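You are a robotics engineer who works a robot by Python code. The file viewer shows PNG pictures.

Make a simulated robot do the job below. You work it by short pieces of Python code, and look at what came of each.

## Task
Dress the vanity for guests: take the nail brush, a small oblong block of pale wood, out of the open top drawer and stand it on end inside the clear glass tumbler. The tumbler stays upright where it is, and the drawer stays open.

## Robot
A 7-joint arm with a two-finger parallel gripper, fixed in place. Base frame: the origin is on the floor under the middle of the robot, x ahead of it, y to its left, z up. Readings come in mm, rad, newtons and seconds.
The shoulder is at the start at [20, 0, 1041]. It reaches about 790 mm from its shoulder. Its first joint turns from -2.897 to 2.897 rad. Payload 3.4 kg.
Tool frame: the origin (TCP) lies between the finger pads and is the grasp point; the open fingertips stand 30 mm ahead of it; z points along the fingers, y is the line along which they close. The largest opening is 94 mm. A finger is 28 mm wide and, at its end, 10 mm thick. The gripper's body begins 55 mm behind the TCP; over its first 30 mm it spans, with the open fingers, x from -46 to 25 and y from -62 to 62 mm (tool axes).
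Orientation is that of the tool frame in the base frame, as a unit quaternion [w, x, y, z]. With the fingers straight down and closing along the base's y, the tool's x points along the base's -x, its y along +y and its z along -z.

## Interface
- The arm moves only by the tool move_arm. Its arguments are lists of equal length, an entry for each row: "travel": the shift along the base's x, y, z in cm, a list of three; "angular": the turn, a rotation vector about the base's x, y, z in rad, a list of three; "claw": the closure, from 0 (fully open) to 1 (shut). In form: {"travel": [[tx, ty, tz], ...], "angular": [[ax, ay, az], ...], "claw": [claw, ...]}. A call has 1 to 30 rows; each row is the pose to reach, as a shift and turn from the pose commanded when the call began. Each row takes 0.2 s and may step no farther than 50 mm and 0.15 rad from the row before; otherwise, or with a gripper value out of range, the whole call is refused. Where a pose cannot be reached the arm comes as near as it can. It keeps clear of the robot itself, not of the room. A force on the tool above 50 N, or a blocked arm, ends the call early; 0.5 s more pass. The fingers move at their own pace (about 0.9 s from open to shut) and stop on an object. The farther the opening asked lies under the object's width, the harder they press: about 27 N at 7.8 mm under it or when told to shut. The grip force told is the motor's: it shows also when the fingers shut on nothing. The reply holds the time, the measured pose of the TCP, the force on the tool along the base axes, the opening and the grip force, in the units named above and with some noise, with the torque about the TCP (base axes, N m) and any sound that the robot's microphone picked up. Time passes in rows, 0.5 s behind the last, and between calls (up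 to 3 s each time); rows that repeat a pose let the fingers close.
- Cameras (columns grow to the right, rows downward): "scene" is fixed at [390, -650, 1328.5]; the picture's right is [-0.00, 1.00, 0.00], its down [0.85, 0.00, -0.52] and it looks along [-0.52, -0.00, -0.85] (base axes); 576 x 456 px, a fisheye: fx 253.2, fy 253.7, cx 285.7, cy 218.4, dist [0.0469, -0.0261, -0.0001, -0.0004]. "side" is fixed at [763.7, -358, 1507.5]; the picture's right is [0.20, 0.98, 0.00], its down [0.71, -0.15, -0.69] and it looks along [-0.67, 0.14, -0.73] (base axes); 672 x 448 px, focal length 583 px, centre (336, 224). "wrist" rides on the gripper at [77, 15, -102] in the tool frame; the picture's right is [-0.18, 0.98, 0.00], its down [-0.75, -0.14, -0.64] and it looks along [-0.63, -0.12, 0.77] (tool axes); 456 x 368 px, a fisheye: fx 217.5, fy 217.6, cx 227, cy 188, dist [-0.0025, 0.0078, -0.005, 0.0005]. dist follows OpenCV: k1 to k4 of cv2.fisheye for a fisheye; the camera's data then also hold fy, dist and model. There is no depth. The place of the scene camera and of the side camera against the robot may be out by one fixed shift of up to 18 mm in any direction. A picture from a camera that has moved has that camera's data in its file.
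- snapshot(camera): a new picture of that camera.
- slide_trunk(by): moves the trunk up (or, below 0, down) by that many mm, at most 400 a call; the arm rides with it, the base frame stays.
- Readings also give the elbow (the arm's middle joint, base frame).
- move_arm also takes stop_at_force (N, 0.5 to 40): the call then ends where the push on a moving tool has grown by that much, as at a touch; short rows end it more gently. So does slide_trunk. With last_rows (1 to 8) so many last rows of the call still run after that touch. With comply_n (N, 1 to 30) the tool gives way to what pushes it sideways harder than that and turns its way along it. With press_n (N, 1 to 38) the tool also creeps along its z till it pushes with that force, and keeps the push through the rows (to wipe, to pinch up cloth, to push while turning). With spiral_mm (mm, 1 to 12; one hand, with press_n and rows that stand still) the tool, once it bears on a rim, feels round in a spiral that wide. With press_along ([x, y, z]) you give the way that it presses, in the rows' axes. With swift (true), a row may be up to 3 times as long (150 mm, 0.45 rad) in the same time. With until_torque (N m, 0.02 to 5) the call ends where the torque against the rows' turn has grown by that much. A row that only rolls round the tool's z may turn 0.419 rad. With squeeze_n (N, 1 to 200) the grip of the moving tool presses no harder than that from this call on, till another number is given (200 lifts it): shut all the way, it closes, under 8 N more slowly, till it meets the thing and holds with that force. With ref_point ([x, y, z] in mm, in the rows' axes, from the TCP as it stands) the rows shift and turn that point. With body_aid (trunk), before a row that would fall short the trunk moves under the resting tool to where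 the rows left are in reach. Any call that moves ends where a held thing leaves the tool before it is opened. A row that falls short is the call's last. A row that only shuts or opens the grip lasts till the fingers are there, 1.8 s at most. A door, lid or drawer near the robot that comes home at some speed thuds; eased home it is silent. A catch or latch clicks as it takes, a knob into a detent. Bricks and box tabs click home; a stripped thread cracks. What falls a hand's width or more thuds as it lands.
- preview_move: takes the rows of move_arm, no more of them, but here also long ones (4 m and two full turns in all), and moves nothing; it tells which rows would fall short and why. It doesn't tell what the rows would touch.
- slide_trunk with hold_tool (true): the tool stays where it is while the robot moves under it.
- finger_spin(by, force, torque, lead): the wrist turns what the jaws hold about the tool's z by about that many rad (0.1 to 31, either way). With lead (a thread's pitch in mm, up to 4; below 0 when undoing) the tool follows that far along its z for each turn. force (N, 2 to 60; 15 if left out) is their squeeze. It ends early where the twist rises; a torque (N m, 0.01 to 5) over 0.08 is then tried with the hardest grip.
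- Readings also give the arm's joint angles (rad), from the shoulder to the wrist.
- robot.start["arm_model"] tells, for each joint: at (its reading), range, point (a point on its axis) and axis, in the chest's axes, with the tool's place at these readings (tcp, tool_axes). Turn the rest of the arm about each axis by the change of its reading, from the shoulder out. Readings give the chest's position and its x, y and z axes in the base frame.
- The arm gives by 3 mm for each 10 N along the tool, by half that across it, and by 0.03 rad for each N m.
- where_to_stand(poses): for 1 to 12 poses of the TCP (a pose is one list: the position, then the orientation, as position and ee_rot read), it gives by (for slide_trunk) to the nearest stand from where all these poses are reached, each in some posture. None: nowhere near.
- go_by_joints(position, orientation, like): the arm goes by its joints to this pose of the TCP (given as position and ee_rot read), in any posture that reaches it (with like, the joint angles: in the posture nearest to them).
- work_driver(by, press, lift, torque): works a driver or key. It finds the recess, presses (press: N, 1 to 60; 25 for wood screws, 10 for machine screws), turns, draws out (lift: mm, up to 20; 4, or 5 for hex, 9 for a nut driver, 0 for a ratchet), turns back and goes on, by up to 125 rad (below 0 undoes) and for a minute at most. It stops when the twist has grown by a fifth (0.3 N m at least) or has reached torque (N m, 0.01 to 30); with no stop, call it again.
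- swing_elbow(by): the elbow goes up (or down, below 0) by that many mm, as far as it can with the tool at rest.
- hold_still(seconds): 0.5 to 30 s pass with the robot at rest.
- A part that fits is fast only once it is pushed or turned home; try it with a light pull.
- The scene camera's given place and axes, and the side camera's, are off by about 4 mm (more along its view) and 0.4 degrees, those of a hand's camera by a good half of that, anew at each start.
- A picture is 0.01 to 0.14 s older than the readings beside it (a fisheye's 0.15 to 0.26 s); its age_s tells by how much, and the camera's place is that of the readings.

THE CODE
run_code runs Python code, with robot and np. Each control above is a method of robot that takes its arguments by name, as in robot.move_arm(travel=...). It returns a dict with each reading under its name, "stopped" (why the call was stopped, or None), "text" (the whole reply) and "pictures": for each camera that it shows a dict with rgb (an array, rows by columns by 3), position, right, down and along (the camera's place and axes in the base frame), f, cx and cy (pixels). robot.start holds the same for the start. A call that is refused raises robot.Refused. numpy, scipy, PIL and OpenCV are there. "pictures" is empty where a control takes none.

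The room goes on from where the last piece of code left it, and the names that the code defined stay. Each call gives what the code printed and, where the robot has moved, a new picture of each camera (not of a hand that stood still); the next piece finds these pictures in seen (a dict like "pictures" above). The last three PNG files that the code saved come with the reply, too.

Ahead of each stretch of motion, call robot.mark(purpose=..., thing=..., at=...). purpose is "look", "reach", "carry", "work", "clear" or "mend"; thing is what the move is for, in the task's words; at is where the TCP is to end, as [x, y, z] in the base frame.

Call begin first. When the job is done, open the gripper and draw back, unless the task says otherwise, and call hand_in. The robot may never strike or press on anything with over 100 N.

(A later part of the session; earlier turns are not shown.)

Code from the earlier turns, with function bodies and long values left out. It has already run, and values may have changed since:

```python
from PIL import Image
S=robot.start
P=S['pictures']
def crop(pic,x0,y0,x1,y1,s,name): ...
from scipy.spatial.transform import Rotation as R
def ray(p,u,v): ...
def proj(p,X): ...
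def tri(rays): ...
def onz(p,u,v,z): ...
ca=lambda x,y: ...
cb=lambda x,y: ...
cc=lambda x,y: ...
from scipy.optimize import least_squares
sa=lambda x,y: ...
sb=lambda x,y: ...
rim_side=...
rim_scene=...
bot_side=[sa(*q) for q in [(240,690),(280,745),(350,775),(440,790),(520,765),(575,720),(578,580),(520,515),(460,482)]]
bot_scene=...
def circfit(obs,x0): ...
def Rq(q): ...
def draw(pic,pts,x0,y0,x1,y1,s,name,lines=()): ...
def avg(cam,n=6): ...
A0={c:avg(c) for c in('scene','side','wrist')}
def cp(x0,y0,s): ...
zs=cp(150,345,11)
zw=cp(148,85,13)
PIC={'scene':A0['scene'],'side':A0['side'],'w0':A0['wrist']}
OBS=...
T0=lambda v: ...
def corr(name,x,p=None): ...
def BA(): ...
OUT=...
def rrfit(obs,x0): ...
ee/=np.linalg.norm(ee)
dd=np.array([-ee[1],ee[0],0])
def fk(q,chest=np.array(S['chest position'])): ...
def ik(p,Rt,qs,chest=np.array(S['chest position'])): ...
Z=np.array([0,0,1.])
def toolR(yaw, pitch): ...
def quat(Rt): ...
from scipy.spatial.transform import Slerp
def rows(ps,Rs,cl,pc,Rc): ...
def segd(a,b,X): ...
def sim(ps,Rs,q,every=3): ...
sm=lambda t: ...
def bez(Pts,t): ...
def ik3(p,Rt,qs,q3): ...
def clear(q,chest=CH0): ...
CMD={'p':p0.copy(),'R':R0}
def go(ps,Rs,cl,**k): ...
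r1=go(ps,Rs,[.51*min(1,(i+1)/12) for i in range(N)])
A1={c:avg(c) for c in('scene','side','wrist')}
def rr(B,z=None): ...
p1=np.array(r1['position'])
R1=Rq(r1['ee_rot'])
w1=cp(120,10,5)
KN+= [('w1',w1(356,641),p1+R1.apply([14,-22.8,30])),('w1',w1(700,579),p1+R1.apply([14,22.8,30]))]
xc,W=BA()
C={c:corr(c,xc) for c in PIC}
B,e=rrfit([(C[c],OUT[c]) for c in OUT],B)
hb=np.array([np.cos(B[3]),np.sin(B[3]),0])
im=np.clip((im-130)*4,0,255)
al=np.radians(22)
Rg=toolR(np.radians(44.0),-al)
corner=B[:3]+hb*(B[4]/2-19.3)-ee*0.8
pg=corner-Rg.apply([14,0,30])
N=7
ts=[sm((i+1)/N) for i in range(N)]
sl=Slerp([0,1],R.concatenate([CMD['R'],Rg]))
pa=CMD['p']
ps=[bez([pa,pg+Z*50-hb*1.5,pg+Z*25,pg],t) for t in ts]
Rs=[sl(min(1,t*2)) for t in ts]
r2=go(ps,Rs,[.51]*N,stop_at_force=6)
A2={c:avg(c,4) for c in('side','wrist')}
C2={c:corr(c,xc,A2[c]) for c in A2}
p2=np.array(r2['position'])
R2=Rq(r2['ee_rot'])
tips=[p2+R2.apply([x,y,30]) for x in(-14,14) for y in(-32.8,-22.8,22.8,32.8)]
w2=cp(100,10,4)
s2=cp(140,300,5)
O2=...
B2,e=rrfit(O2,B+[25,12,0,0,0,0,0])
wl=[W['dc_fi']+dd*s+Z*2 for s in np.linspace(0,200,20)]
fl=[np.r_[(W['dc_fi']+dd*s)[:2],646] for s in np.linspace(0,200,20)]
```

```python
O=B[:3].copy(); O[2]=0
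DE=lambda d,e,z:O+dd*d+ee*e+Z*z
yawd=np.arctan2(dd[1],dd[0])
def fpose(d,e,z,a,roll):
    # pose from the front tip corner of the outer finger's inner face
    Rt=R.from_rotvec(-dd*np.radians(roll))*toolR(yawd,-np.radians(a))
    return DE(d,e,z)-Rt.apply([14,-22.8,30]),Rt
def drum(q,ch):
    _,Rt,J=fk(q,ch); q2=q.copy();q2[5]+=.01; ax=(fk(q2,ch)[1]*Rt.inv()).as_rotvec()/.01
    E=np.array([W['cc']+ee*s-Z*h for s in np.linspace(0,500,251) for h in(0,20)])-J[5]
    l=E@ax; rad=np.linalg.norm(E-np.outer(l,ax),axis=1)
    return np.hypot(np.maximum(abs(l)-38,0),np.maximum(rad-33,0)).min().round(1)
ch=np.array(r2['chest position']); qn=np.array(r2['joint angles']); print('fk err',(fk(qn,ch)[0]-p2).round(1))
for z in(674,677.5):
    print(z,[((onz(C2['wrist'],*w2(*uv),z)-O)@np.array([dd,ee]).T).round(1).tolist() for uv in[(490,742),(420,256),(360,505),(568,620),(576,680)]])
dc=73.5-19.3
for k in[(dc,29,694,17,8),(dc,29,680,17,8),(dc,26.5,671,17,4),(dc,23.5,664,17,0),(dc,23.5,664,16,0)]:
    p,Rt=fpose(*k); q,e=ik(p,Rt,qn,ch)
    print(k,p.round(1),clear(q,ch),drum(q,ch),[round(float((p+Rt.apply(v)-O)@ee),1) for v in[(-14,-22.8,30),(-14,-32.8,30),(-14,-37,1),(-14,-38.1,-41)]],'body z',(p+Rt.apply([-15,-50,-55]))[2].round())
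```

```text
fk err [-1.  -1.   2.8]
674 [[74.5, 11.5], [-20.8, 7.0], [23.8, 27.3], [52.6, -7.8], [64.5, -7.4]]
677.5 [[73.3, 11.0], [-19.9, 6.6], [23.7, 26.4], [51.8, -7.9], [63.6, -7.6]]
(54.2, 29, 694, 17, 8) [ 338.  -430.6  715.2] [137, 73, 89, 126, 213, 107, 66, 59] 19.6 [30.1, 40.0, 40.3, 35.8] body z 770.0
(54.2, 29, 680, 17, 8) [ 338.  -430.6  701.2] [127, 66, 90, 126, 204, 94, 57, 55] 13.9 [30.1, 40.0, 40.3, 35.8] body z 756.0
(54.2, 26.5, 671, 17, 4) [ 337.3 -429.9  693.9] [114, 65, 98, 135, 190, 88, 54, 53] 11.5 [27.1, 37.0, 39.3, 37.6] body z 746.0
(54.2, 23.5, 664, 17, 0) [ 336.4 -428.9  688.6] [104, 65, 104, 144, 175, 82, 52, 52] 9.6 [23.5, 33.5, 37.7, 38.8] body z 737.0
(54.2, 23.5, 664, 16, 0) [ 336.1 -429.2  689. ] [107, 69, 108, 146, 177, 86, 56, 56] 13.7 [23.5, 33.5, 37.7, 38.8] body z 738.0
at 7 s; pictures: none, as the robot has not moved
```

```python
def fpose(d,e,z,a,roll,yaw):
    Rt=R.from_rotvec(-dd*np.radians(roll))*toolR(yawd+np.radians(yaw),-np.radians(a))
    return DE(d,e,z)-Rt.apply([14,-22.8,30]),Rt
# the commanded pose lies on the stopped row's line
a_,b_=ps[3],ps[4]; t_=(p2-a_)@(b_-a_)/((b_-a_)@(b_-a_)); print(a_,b_,t_)
CMD['p']=a_+np.clip(t_,0,1)*(b_-a_); CMD['R']=Rg
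K=[(27.5,22,696,21.7,.5,-.2),(35,24,697,20.2,2.3,.5),(45,26.8,695,18.2,4.8,1.5),(52,28.6,692,16.9,6.5,2.2),(dc,29,689,16.5,7,2.5)]
PR=[fpose(*k) for k in K]
robot.mark(purpose='mend',thing='nail brush',at=PR[-1][0].round(1).tolist())
r3=go([a for a,b in PR],[b for a,b in PR],[.51]*len(K))
def look(r,Bx,cams=('wrist',)):
    A={c:avg(c,4) for c in cams}; Cc={c:corr(c,xc,A[c]) for c in A}
    p=np.array(r['position']);Rt=Rq(r['ee_rot']); g=r['finger_gap']/2
    tips=[p+Rt.apply([x,y,30]) for x in(-14,14) for y in(-g-10,-g,g,g+10)]
    print([(((t-O)@np.array([dd,ee,Z]).T).round(1).tolist()) for t in tips])
    draw(Cc['wrist'],tips,100,10,340,230,4,'a.png',[rr(Bx),wl,fl]); return Cc
C3=look(r3,B2)
```

```text
[ 317.80467837 -446.42548009  714.73258089] [ 318.19640329 -446.01028327  699.78361264] -0.004030326975393129
t: 8.8
position: [335.1, -428.6, 711.5]
ee_rot: [-0.111, -0.384, 0.91, -0.112]
ft_force: [0.0, 0.2, 0.3]
wrist_torque: [0.04, -0.01, 0.0]
finger_gap: 45.6
gripper_force: 0.1
joint angles: [0.635, 1.342, -0.412, 1.194, -0.117, 0.515, -1.447]
elbow: [270.2, -202.6, 1081.7]
joints allow a turn about the tool's z of: [5.76, -2.793]
trunk travel left (down, up): [-160.0, 226.0]
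chest position: [0.7, -0.8, 1041.0]
chest axes: [[1.0, 0.0, -0.0015], [0.0, 1.0, 0.0007], [0.0015, -0.0007, 1.0]]
err [-1.6  2.4  0.8] [ 0.002  0.003 -0.003] clear [138, 74, 91, 127, 214, 108, 67, 61]
[[81.9, 35.8, 682.8], [81.4, 25.8, 681.7], [79.6, -19.4, 676.3], [79.2, -29.3, 675.1], [55.0, 35.9, 690.9], [54.6, 26.0, 689.7], [52.8, -19.3, 684.3], [52.4, -29.2, 683.1]]
at 9 s; pictures: scene, wrist, side, a.png
```

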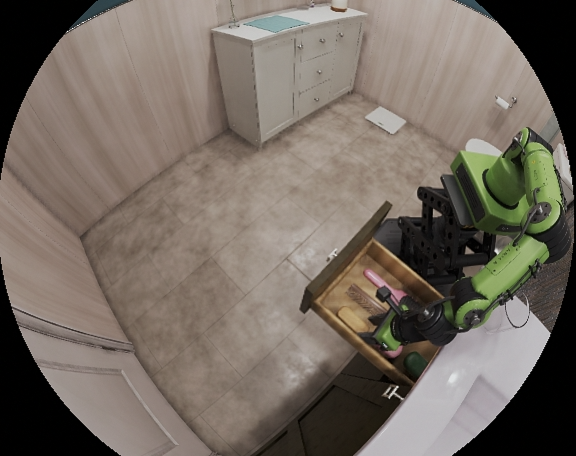

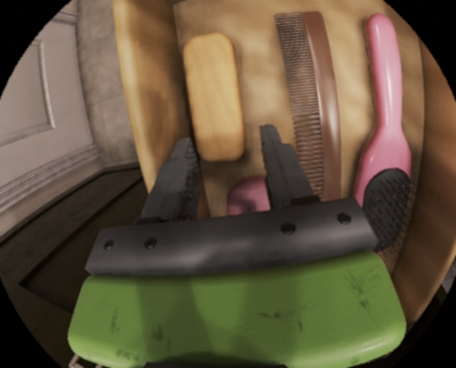

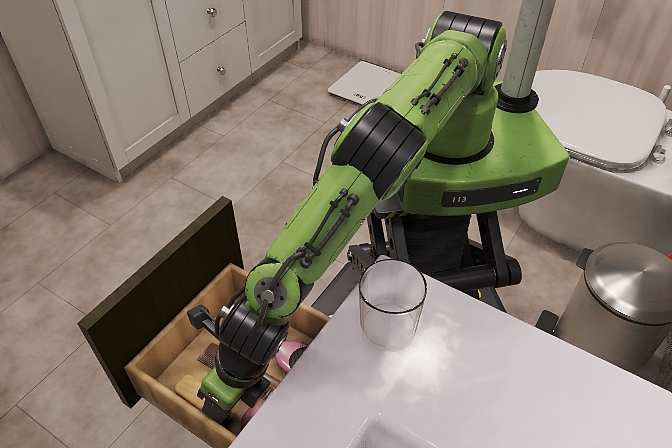

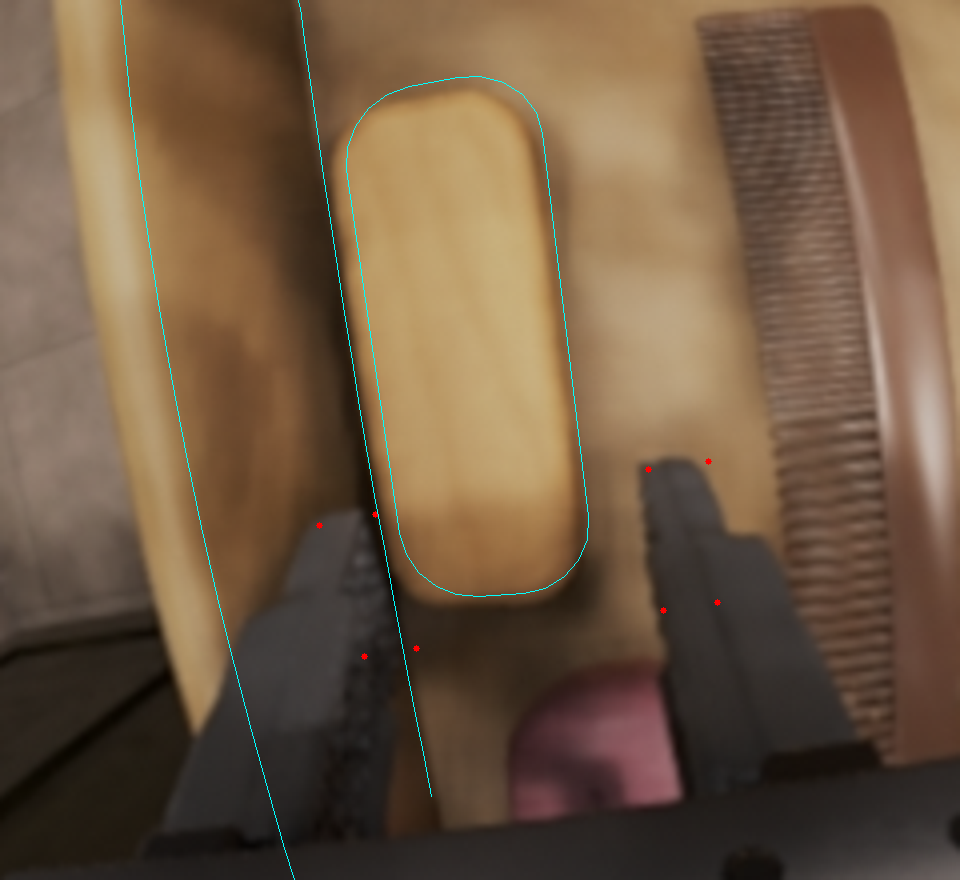

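```python
for i in range(4):
    s=robot.snapshot(camera='wrist'); w=s['pictures']['wrist']
    print({k:v for k,v in s.items() if k not in('pictures',)} if i==0 else '',w['position'],w['along'],w['right'])
def camtool(w,r):
    Rt=Rq(r['ee_rot']); return Rt.inv().apply(w['position']-np.array(r['position'])).round(1),Rt.inv().apply(w['along']).round(4),Rt.inv().apply(w['right']).round(4)
print(camtool(P['wrist'],S));print(camtool(A0['wrist'],S));print(camtool(A1['wrist'],r1));print(camtool(A2['wrist'],r2));print(camtool(w,r3));print(camtool(seen['wrist'],r3)); print(r3['pictures'].keys())
```

```text
{'stopped': None, 'text': 'taken', 'taken': ''} [ 285.8 -443.3  827.7] [ 0.4253  0.1213 -0.8968] [-0.5855  0.7926 -0.1704]
 [ 285.8 -443.3  827.7] [ 0.4253  0.1213 -0.8968] [-0.5855  0.7926 -0.1704]
 [ 285.8 -443.3  827.7] [ 0.4253  0.1213 -0.8968] [-0.5855  0.7926 -0.1704]
 [ 285.8 -443.3  827.7] [ 0.4253  0.1213 -0.8968] [-0.5855  0.7926 -0.1704]
(array([  76. ,   13.8, -102.1]), array([-0.6301, -0.1194,  0.7673]), array([-1.864e-01,  9.825e-01, -2.000e-04]))
(array([  76. ,   13.8, -102.1]), array([-0.6301, -0.1194,  0.7673]), array([-1.864e-01,  9.825e-01, -2.000e-04]))
(array([  78.4,   13.4, -101.9]), array([-0.6327, -0.1197,  0.765 ]), array([-1.852e-01,  9.827e-01,  8.000e-04]))
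(array([  78.7,   13.6, -101.1]), array([-0.6297, -0.1178,  0.7678]), array([-1.842e-01,  9.829e-01, -3.000e-04]))
(array([  76.9,   11.9, -100.5]), array([-0.6294, -0.1189,  0.7679]), array([-1.846e-01,  9.828e-01,  8.000e-04]))
(array([  76.9,   11.9, -100.5]), array([-0.6294, -0.1189,  0.7679]), array([-1.846e-01,  9.828e-01,  8.000e-04]))
dict_keys([])
at 9 s; pictures: none, as the robot has not moved
```

```python
def wristcam(img,p,Rt):
    w=dict(P['wrist']); w['rgb']=img
    w['position']=p+Rt.apply([76.4,13.8,-101.7]); a=np.array([-.6303,-.119,.7671]); r=np.array([-.185,.9827,.0004]); r-=a*(a@r)
    w['along'],w['right'],w['down']=Rt.apply(a),Rt.apply(r),Rt.apply(np.cross(a,r))
    return corr('w',xc,w)
pc,Rc=CMD['p'],CMD['R']
w3=wristcam(C3['wrist']['rgb'],pc,Rc)
M2=np.array([dd,ee]).T
for z in(674,677.5):
    print(z,[((onz(w3,*w2(*uv),z)-O)@M2).round(1).tolist() for uv in[(490,604),(430,92),(385,505),(392,550),(577,505),(337,180),(535,150)]])
print('wall top',[((onz(w3,*w2(*uv),720)-O)@M2).round(1).tolist() for uv in[(112,100),(150,400),(195,600),(57,60),(115,420),(185,715)]])
print('wall foot',[((onz(w3,*w2(*uv),646)-O)@M2).round(1).tolist() for uv in[(305,20),(425,750),(438,820)]])
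print('comb',[((onz(w3,*w2(*uv),647)-O)@M2).round(1).tolist() for uv in[(695,18),(882,5)]])
w2c=wristcam(C2['wrist']['rgb'],ps[3],Rg)
print('prev',[((onz(w2c,*w2(*uv),677)-O)@M2).round(1).tolist() for uv in[(490,742),(420,256),(360,505),(568,620),(576,680)]])
tips=[pc+Rc.apply([x,y,30]) for x in(-14,14) for y in(-32.8,-22.8,22.8,32.8)]
draw(w3,tips,100,10,340,230,4,'a.png',[rr(B2),wl,fl])
```

```text
674 [[77.1, 13.5], [-18.4, 10.8], [56.2, 30.6], [64.9, 30.8], [60.0, -4.8], [-5.6, 30.0], [-3.9, -5.7]]
677.5 [[76.1, 12.7], [-17.2, 10.1], [55.6, 29.4], [64.1, 29.5], [59.4, -5.2], [-4.7, 28.7], [-3.0, -6.1]]
wall top [[-16.1, 45.2], [29.2, 46.3], [58.9, 46.0], [-26.8, 54.2], [30.7, 53.0], [76.9, 53.2]]
wall foot [[-53.0, 42.0], [120.2, 41.6], [139.9, 41.8]]
comb [[-35.8, -38.3], [-37.9, -77.1]]
prev [[75.7, 11.9], [-17.6, 7.5], [26.0, 27.3], [54.2, -7.1], [66.0, -6.7]]
at 9 s; pictures: a.png
```

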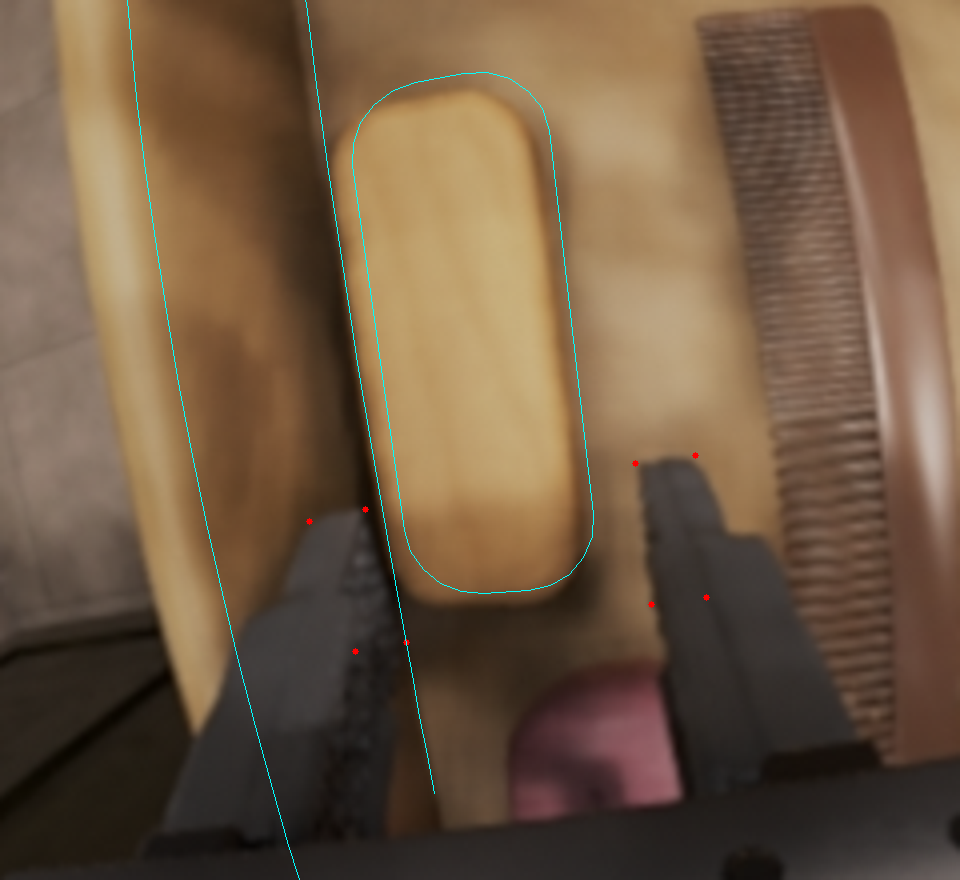

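```python
K=[(56.5,31.7,688,16.5,7,2.5),(56.5,31.9,682,16.3,7,2.5),(56.5,31.7,676,16,6.5,2.5),(56.5,30.5,670,16,4,2.5),(56.5,28.7,666,16,1.5,2.5),(56.5,27.5,664,16,0,2.5)]
PR=[fpose(*k) for k in K]
robot.mark(purpose='reach',thing='nail brush',at=PR[-1][0].round(1).tolist())
r4=go([a for a,b in PR],[b for a,b in PR],[.51]*len(K),stop_at_force=6)
B3=B2.copy(); B3[:3]=DE(29.5,11.8,677); B3[4:]=[93.5,35,12]
def look2(Bx,gap):
    w=wristcam(avg('wrist',4)['rgb'],CMD['p'],CMD['R']); g=gap/2
    tips=[CMD['p']+CMD['R'].apply([x,y,30]) for x in(-14,14) for y in(-g-10,-g,g,g+10)]
    draw(w,tips,100,0,340,220,4,'a.png',[rr(Bx)]); return w
w4=look2(B3,r4['finger_gap'])
```

```text
t: 10.2
position: [338.6, -429.4, 704.6]
ee_rot: [-0.108, -0.385, 0.91, -0.11]
ft_force: [-3.7, 3.3, 0.7]
wrist_torque: [0.0, -0.02, 0.08]
finger_gap: 45.0
gripper_force: 0.1
joint angles: [0.642, 1.363, -0.407, 1.166, -0.122, 0.52, -1.443]
elbow: [266.9, -202.3, 1078.7]
joints allow a turn about the tool's z of: [5.934, -2.967]
trunk travel left (down, up): [-160.0, 226.0]
chest position: [2.6, -0.9, 1040.3]
chest axes: [[1.0, 0.0, -0.0011], [0.0, 1.0, 0.0002], [0.0011, -0.0002, 1.0]]
stopped in row 4: the force on the tool changed by as much as was asked; the commanded pose now lies on the row's line, as far along as the tool got
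err [-0.6  1.1 15.6] [-0.086 -0.08  -0.002] clear [131, 71, 92, 129, 207, 101, 62, 58]
at 10 s; pictures: scene, wrist, side, a.png
```

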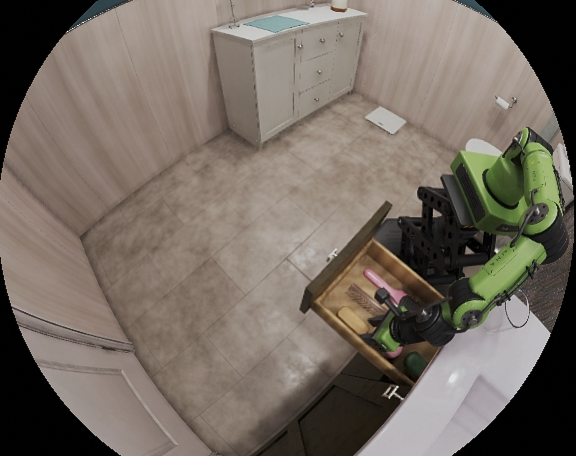

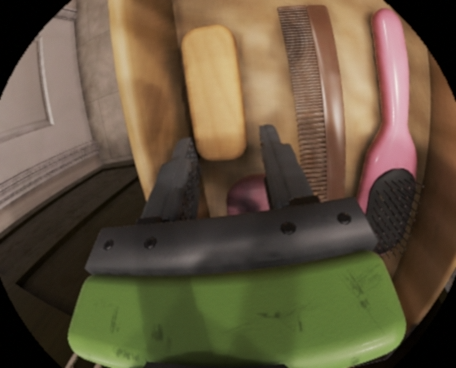

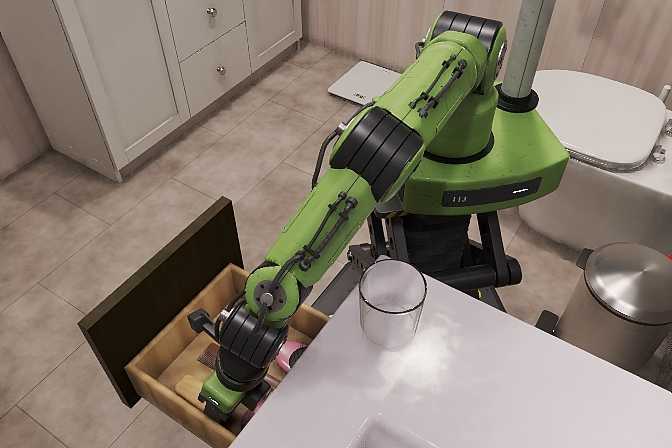

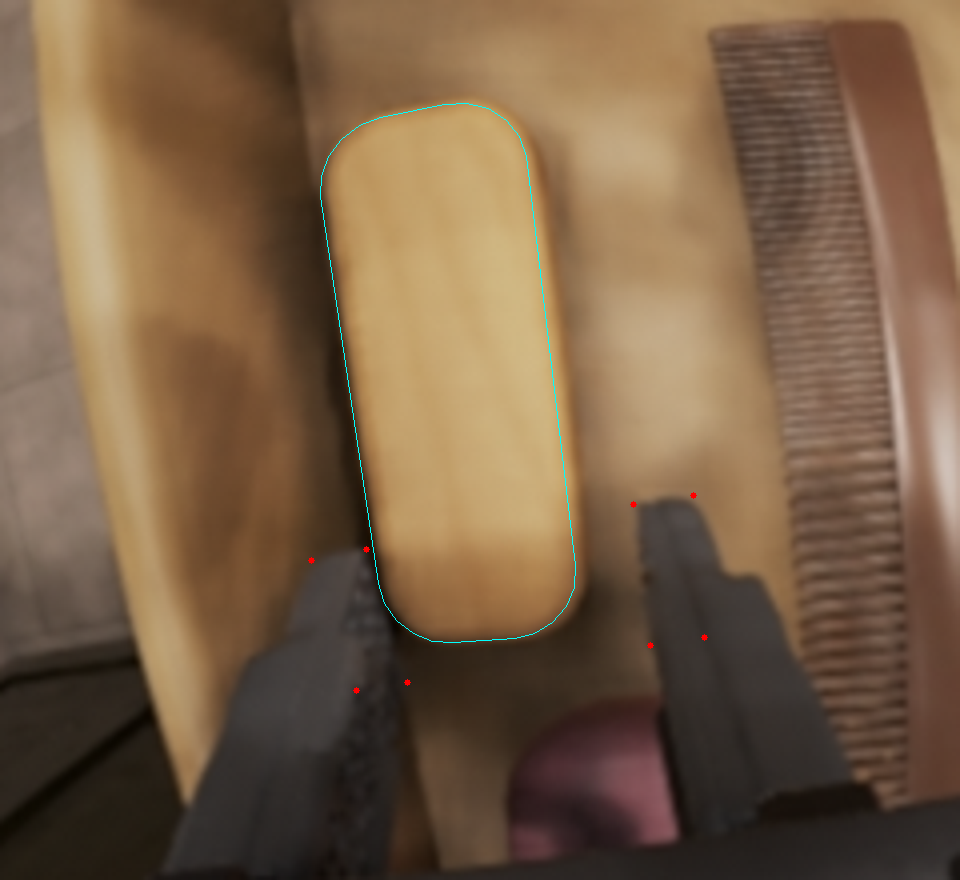

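```python
print([a.round(1) for a,b in PR]); print(((CMD['p']+CMD['R'].apply([14,-22.8,30])-O)@np.array([dd,ee,Z]).T).round(1))
CMD['p'],CMD['R']=PR[1][0]+Z*.3,PR[1][1]
K=[(56.3,30.2,680.5,16.2,6.5,2.5),(56,29,675,16,5,2.5),(56,27.8,670,16,3,2.5),(56,26.5,666,16,1,2.5),(56,25.8,664,16,0,2.5)]
PR=[fpose(*k) for k in K]
robot.mark(purpose='reach',thing='nail brush',at=PR[-1][0].round(1).tolist())
r5=go([a for a,b in PR],[b for a,b in PR],[.51]*len(K),stop_at_force=9)
w5=look2(B3,r5['finger_gap'])
```

```text
[array([ 340.3, -431.4,  709.7]), array([ 340.3, -431.6,  703.8]), array([ 340.2, -431.6,  698.1]), array([ 340.1, -431.5,  693.3]), array([ 339.6, -430.9,  690.3]), array([ 339.2, -430.5,  689. ])]
[ 56.8  29.  682.6]
t: 11.6
position: [336.7, -428.8, 689.9]
ee_rot: [-0.126, -0.393, 0.909, -0.051]
ft_force: [-1.5, 0.3, 1.2]
wrist_torque: [0.0, -0.04, -0.04]
finger_gap: 45.3
gripper_force: 0.1
joint angles: [0.695, 1.463, -0.384, 0.934, -0.148, 0.757, -1.454]
elbow: [260.1, -217.5, 1046.0]
joints allow a turn about the tool's z of: [5.585, -2.443]
trunk travel left (down, up): [-160.0, 226.0]
chest position: [3.0, -1.4, 1040.3]
chest axes: [[1.0, 0.0, -0.0014], [0.0, 1.0, 0.0006], [0.0014, -0.0006, 1.0]]
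err [-0.9  0.9  0.9] [ 0.009  0.    -0.004] clear [108, 71, 111, 147, 180, 89, 58, 57]
at 12 s; pictures: scene, wrist, side, a.png
```

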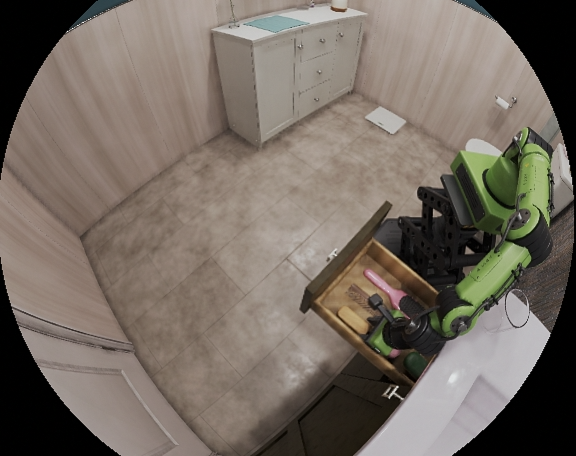

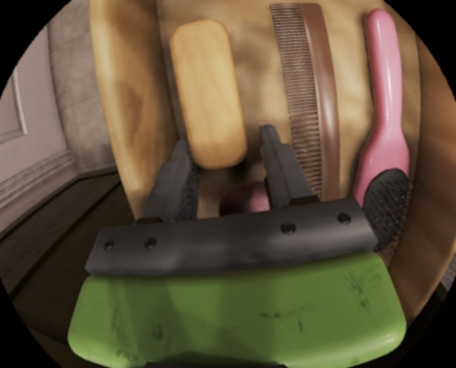

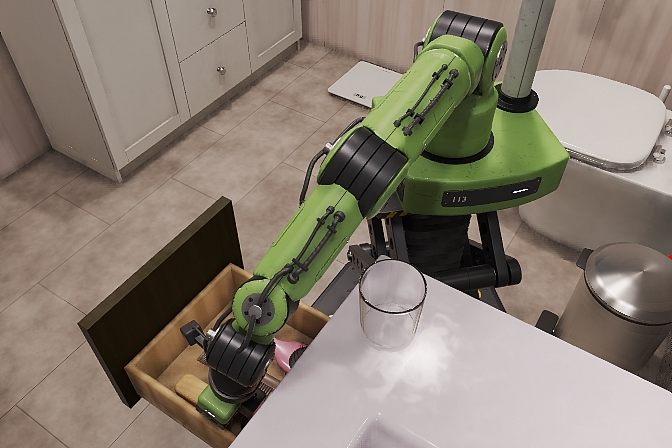

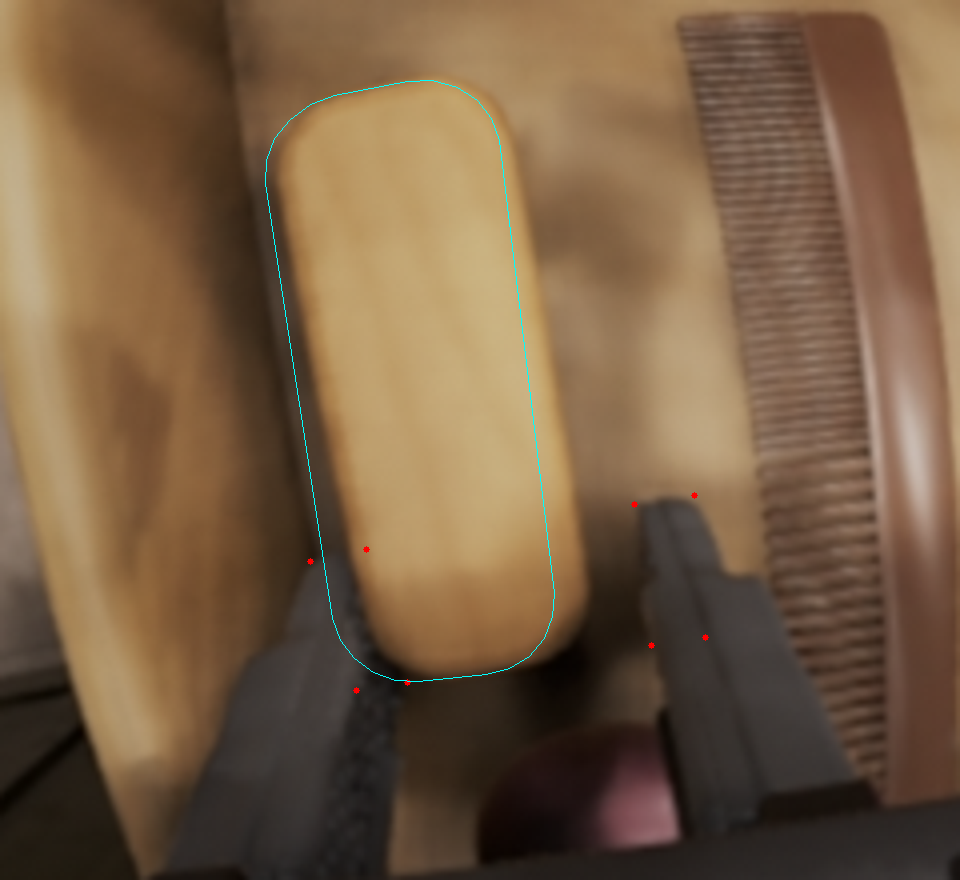

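```python
pa,Ra=CMD['p'],CMD['R']
robot.mark(purpose='reach',thing='nail brush',at=pa.round(1).tolist())
r6=go([pa],[Ra],[1.0])
w6=look2(B3,r6['finger_gap'])
```

```text
t: 12.8
position: [336.4, -428.6, 689.7]
ee_rot: [-0.126, -0.393, 0.909, -0.051]
ft_force: [0.7, -0.8, 0.7]
mean force: [0.08, -0.19, 0.89]
wrist_torque: [-0.01, 0.01, 0.0]
finger_gap: 35.2
gripper_force: 27.0
joint angles: [0.693, 1.463, -0.384, 0.937, -0.148, 0.754, -1.454]
elbow: [262.1, -218.5, 1044.7]
joints allow a turn about the tool's z of: [5.585, -2.443]
trunk travel left (down, up): [-160.0, 226.0]
chest position: [1.9, -1.2, 1041.0]
chest axes: [[1.0, 0.0, -0.0015], [0.0, 1.0, 0.0008], [0.0015, -0.0008, 1.0]]
err [-1.2  1.1  0.7] [ 0.009  0.    -0.004] clear [109, 71, 110, 146, 181, 89, 58, 57]
at 13 s; pictures: scene, wrist, side, a.png
```

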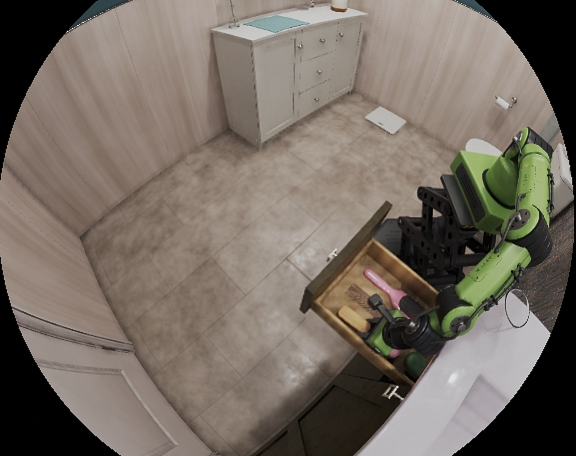

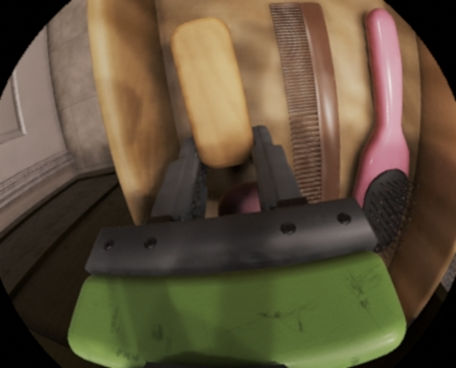

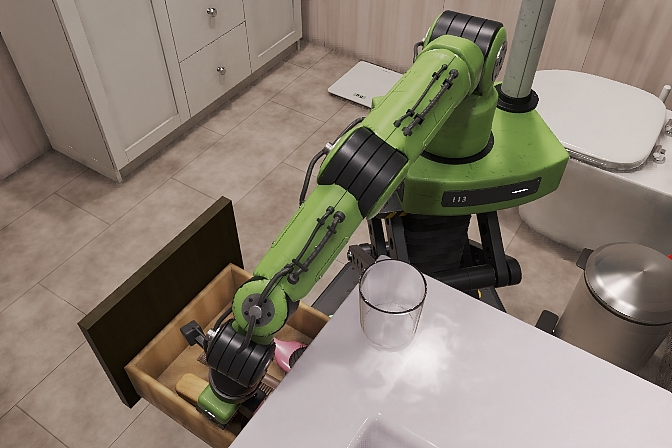

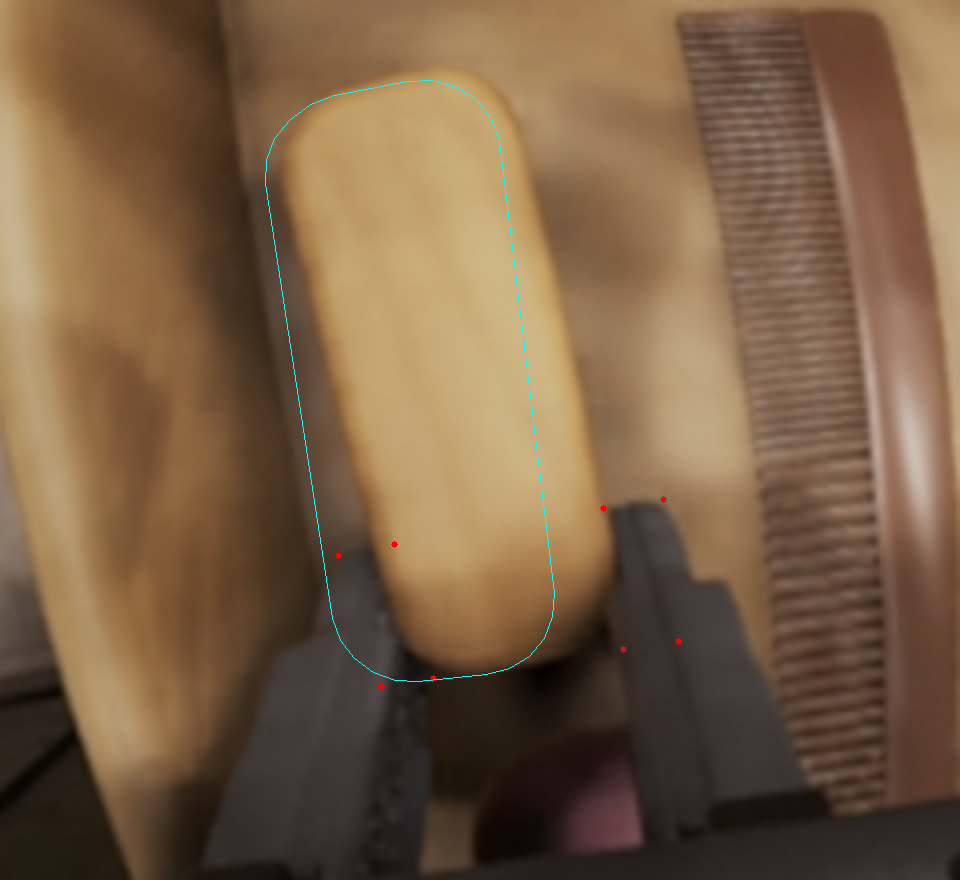

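```python
wz=cp(100,0,4)
o6=[wz(*q) for q in [(440,69),(490,82),(520,130),(545,240),(570,350),(595,470),(612,560),(600,620),(560,657),(490,670),(430,662),(392,620),(368,540),(340,420),(312,300),(285,180),(297,125),(350,90)]]
def rrfit1(w,pp,z,x0):
    def f(x):
        r=[]
        for u,v in pp:
            q=onz(w,u,v,z)[:2]-x[:2]; c,s=np.cos(x[2]),np.sin(x[2])
            a=np.abs([c*q[0]+s*q[1],-s*q[0]+c*q[1]])-[x[3]/2-x[5],x[4]/2-x[5]]
            r.append(np.linalg.norm(np.maximum(a,0))+min(max(a),0)-x[5])
        return r
    s=least_squares(f,np.delete(x0,2)); return np.insert(s.x,2,z),np.std(s.fun)
B6,e=rrfit1(w6,o6,676,B3); print(B6.round(2),np.degrees(B6[3]-yawd)-2.5,e,(B6[:3]-O)@M2)
pG,RG=CMD['p'].copy(),CMD['R']
robot.mark(purpose='carry',thing='nail brush',at=[356,-216,975])
ps=[pG+Z*h-dd*h*.1 for h in(3,12,25,36,40)]
r7=go(ps,[RG]*5,[1.]*5)
B7=B6.copy();B7[:3]+=ps[-1]-pG
w7=look2(B7,r7['finger_gap'])
```

```text
[ 305.79 -466.01  676.      0.85   94.53   35.58   12.82] 1.6857394498178744 0.17495568213476492 [28.55078565  5.74140491]
t: 14.1
position: [334.9, -431.3, 729.1]
ee_rot: [-0.126, -0.393, 0.909, -0.051]
ft_force: [-0.1, -0.9, -0.6]
wrist_torque: [0.05, -0.02, 0.01]
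finger_gap: 35.2
gripper_force: 27.0
joint angles: [0.682, 1.356, -0.405, 1.026, -0.171, 0.77, -1.471]
elbow: [259.3, -211.3, 1080.3]
joints allow a turn about the tool's z of: [5.76, -2.443]
trunk travel left (down, up): [-160.0, 226.0]
chest position: [2.0, -1.2, 1041.0]
chest axes: [[1.0, 0.0, -0.0015], [0.0, 1.0, 0.0008], [0.0015, -0.0008, 1.0]]
err [0.1 1.2 0.1] [ 0.009  0.    -0.004] clear [137, 91, 112, 149, 210, 126, 85, 71]
at 14 s; pictures: scene, wrist, side, a.png
```

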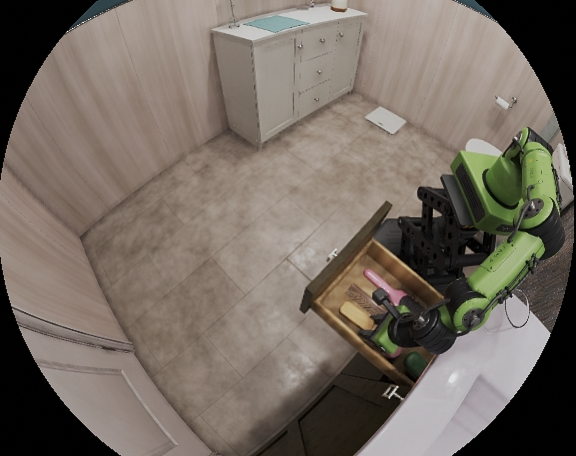

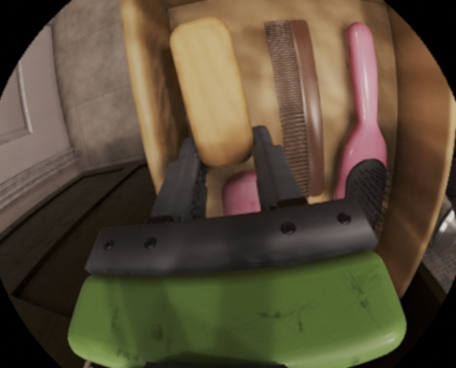

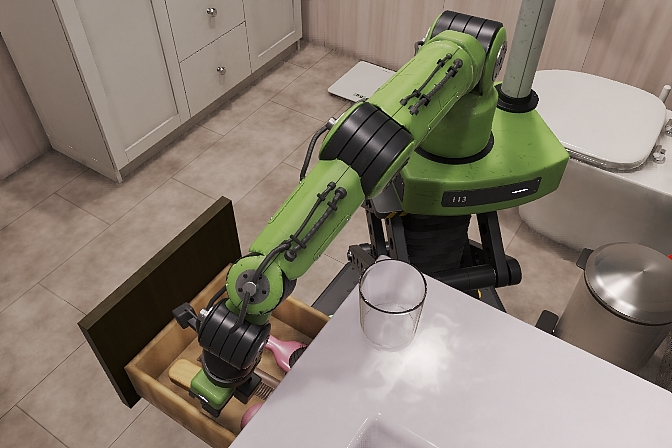

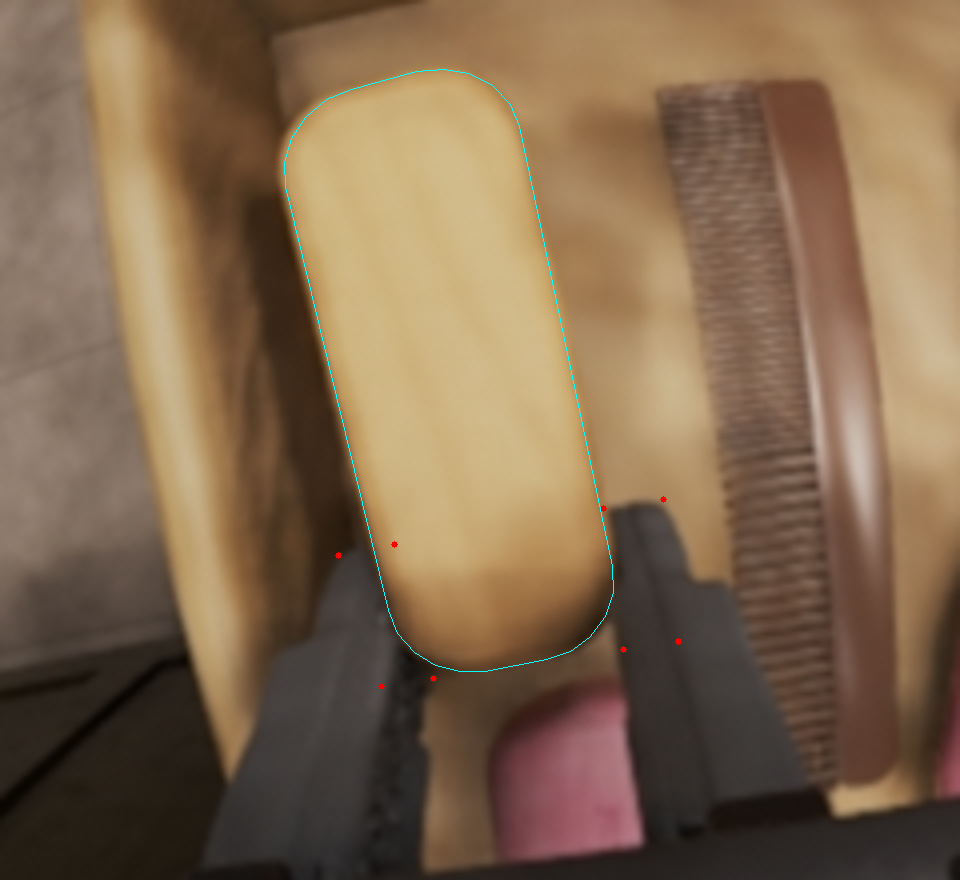

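```python
h6=np.array([np.cos(B6[3]),np.sin(B6[3]),0])
Fb=R.from_matrix(np.array([-Z,np.cross(h6,-Z),h6]).T)   # brush axes: x bristles, z held end
cb_=np.r_[B6[:2],663.]
Rtb=RG.inv()*Fb; ptb=RG.inv().apply(cb_-pG); print(ptb)
TUM=np.array([369.5,-204,960.])
def place(yaw,zbot,off=7,lat=0,tilt=0):
    Rb=R.from_euler('z',yaw,degrees=True)*R.from_euler('y',tilt,degrees=True); Rt=Rb*Rtb.inv()
    h=np.array([np.cos(np.radians(yaw)),np.sin(np.radians(yaw)),0])
    c=np.r_[TUM[:2],zbot+47.2]+h*off+np.cross(Z,h)*lat
    return c-Rt.apply(ptb),Rt
YAW=38
pe,Re=place(YAW,976,off=5); print(pe,place(YAW,878)[0])
pa,Ra=CMD['p'],CMD['R']
N=24; ts=[sm((i+1)/N) for i in range(N)]
sl=Slerp([0,1],R.concatenate([Ra,Re]))
ps=[bez([pa,pa+Z*260-dd*25,pe+Z*45-dd*110+ee*75,pe],t) for t in ts]
Rs=[sl(sm(np.clip((i+1-2)/(N-3),0,1))) for i in range(N)]
print(np.linalg.norm(np.diff([pa]+ps,axis=0),axis=1).round(0),max((b*a.inv()).magnitude() for a,b in zip(Rs[:-1],Rs[1:])))
bp=np.array([ptb+Rtb.apply([x,y,z]) for x in(-16,16) for y in(-18,18) for z in(-47,0,47)])
camp=np.array([[77+x,15+y,-102+z] for x in(-20,20) for y in(-20,20) for z in(-20,20)])
def obst(X):
    d=(X-O)@dd; z=X[:,2]
    cnt=np.hypot(np.maximum(184-d,0),np.maximum(z-865,0)).min()
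    fr=np.hypot(np.maximum(abs(d+90)-10,0),np.maximum(z-847,0)).min()
    tu=np.hypot(np.maximum(np.linalg.norm(X[:,:2]-TUM[:2],axis=1)-41,0),np.maximum(z-961,0)).min()
    return [round(cnt),round(fr),round(tu)]
q=np.array(r7['joint angles'])
for i,(p,Rt) in enumerate(zip(ps,Rs)):
    q,e=ik(p,Rt,q)
    if i%2: print(i,p.round(0),q.round(2),round(e,1),obst(p+Rt.apply(bp)),obst(p+Rt.apply(camp)),min(clear(q)))
pl=[place(YAW,z)[0] for z in(940,910,878)]
print(robot.preview_move(**rows(ps+pl,Rs+[Re]*3,[1]*(N+3),pa,Ra))['text'])
```

```text
[39.24407767 -1.56317833 38.27892223]
[ 352.88072378 -216.80372385 1071.50002154] [ 354.45674528 -215.5724009   973.50002154]
[ 4. 11. 18. 23. 27. 30. 31. 32. 32. 31. 29. 28. 26. 24. 22. 20. 19. 18.
 16. 15. 12.  9.  6.  2.] 0.11272496620061018
1 [ 334. -433.  744.] [ 0.68  1.32 -0.42  1.06 -0.17  0.77 -1.48] 0.0 [113, 55, 183] [134, 79, 193] 75
3 [ 331. -434.  785.] [ 0.7   1.22 -0.41  1.11 -0.21  0.81 -1.5 ] 0.0 [114, 53, 183] [151, 83, 199] 98
5 [ 328. -432.  841.] [ 0.78  1.08 -0.35  1.14 -0.3   0.9  -1.51] 0.0 [110, 55, 178] [174, 107, 210] 148
7 [ 326. -423.  904.] [ 0.92  0.95 -0.21  1.12 -0.4   1.03 -1.47] 0.0 [99, 67, 164] [208, 145, 221] 202
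9 [ 326. -406.  964.] [ 1.12  0.87  0.06  1.09 -0.5   1.19 -1.38] 0.0 [101, 106, 141] [239, 182, 228] 235
11 [ 327. -380. 1015.] [ 1.33  0.84  0.39  1.1  -0.57  1.28 -1.25] 0.0 [123, 154, 110] [258, 208, 229] 260
13 [ 331. -347. 1051.] [ 1.52  0.84  0.68  1.2  -0.64  1.26 -1.11] 0.0 [112, 202, 95] [260, 224, 218] 269
15 [ 336. -311. 1072.] [ 1.65  0.85  0.84  1.37 -0.73  1.13 -1.02] 0.0 [105, 248, 64] [236, 232, 195] 259
17 [ 342. -276. 1080.] [ 1.73  0.85  0.89  1.57 -0.8   0.95 -1.01] 0.0 [113, 290, 20] [203, 236, 162] 238
19 [ 347. -245. 1079.] [ 1.77  0.86  0.9   1.74 -0.83  0.79 -1.06] 0.0 [115, 323, 19] [172, 234, 128] 212
21 [ 351. -224. 1074.] [ 1.78  0.87  0.9   1.85 -0.85  0.68 -1.12] 0.0 [113, 343, 17] [151, 237, 102] 192
23 [ 353. -217. 1072.] [ 1.77  0.87  0.89  1.89 -0.84  0.65 -1.14] 0.0 [111, 349, 15] [145, 239, 94] 185
every row is in reach
at 14 s; pictures: scene, wrist, side
```

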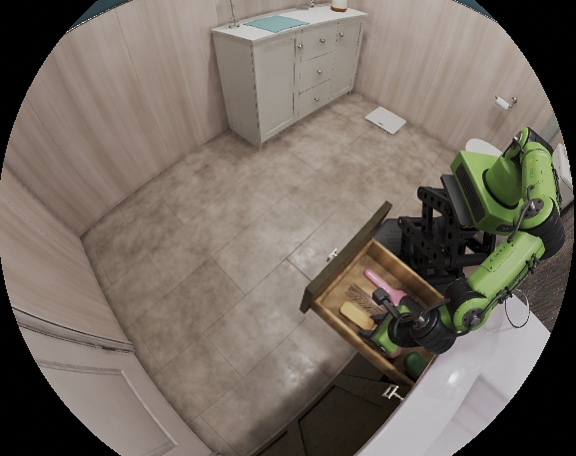

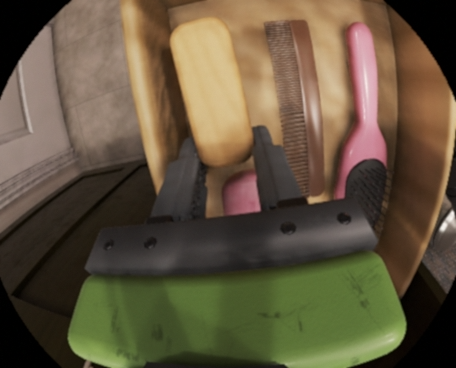

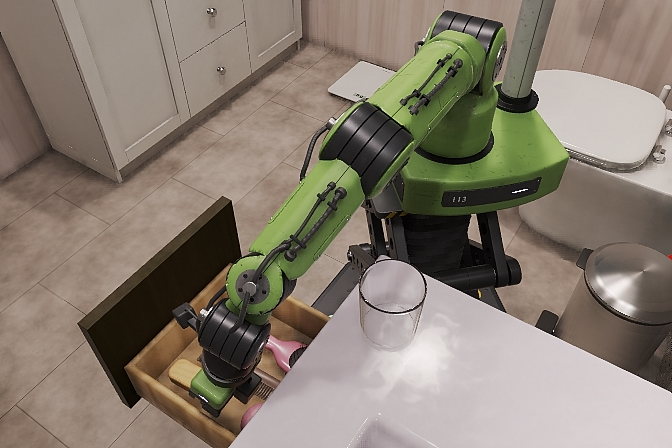

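```python
robot.mark(purpose='carry',thing='nail brush',at=place(YAW,878)[0].round(1).tolist())
r8=go(ps,Rs,[1.]*N)
def circ(c,r): return [np.array(c)+r*np.array([np.cos(a),np.sin(a),0]) for a in np.linspace(0,2*np.pi,41)]
def look3(gap):
    A={c:avg(c,5) for c in('scene','side','wrist')}
    Cc={'scene':corr('scene',xc,A['scene']),'side':corr('side',xc,A['side']),'wrist':wristcam(A['wrist']['rgb'],CMD['p'],CMD['R'])}
    T=lambda X:CMD['p']+CMD['R'].apply(RG.inv().apply(X-pG)); g=gap/2
    L=[T(rr(B6)),circ([370,-204.3,960.1],38.8),circ([368.6,-203.3,876.7],32.7)]
    tips=[CMD['p']+CMD['R'].apply([x,y,30]) for x in(-14,14) for y in(-g-10,-g,g,g+10)]
    draw(Cc['wrist'],tips,80,0,340,220,4,'a.png',L)
    draw(Cc['side'],tips,300,160,480,370,5,'b.png',L)
    draw(Cc['scene'],tips,460,240,576,350,8,'c.png',L)
    return Cc
C8=look3(r8['finger_gap'])
```

```text
t: 19.2
position: [351.2, -216.8, 1071.1]
ee_rot: [0.567, -0.252, 0.756, 0.21]
ft_force: [-0.7, 0.0, -0.4]
wrist_torque: [-0.03, 0.01, 0.0]
finger_gap: 35.2
gripper_force: 26.7
joint angles: [1.784, 0.883, 0.923, 1.885, -0.822, 0.66, -1.143]
elbow: [-8.4, -262.8, 1228.2]
joints allow a turn about the tool's z of: [4.363, -1.92]
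trunk travel left (down, up): [-160.0, 226.0]
chest position: [1.1, -0.5, 1040.1]
chest axes: [[1.0, 0.0, -0.0006], [0.0, 1.0, 0.0006], [0.0006, -0.0006, 1.0]]
err [-1.7  0.  -0.4] [ 0.006 -0.004  0.004] clear [365, 293, 245, 186, 335, 329, 300, 257]
at 19 s; pictures: scene, wrist, side, a.png, b.png, c.png
```

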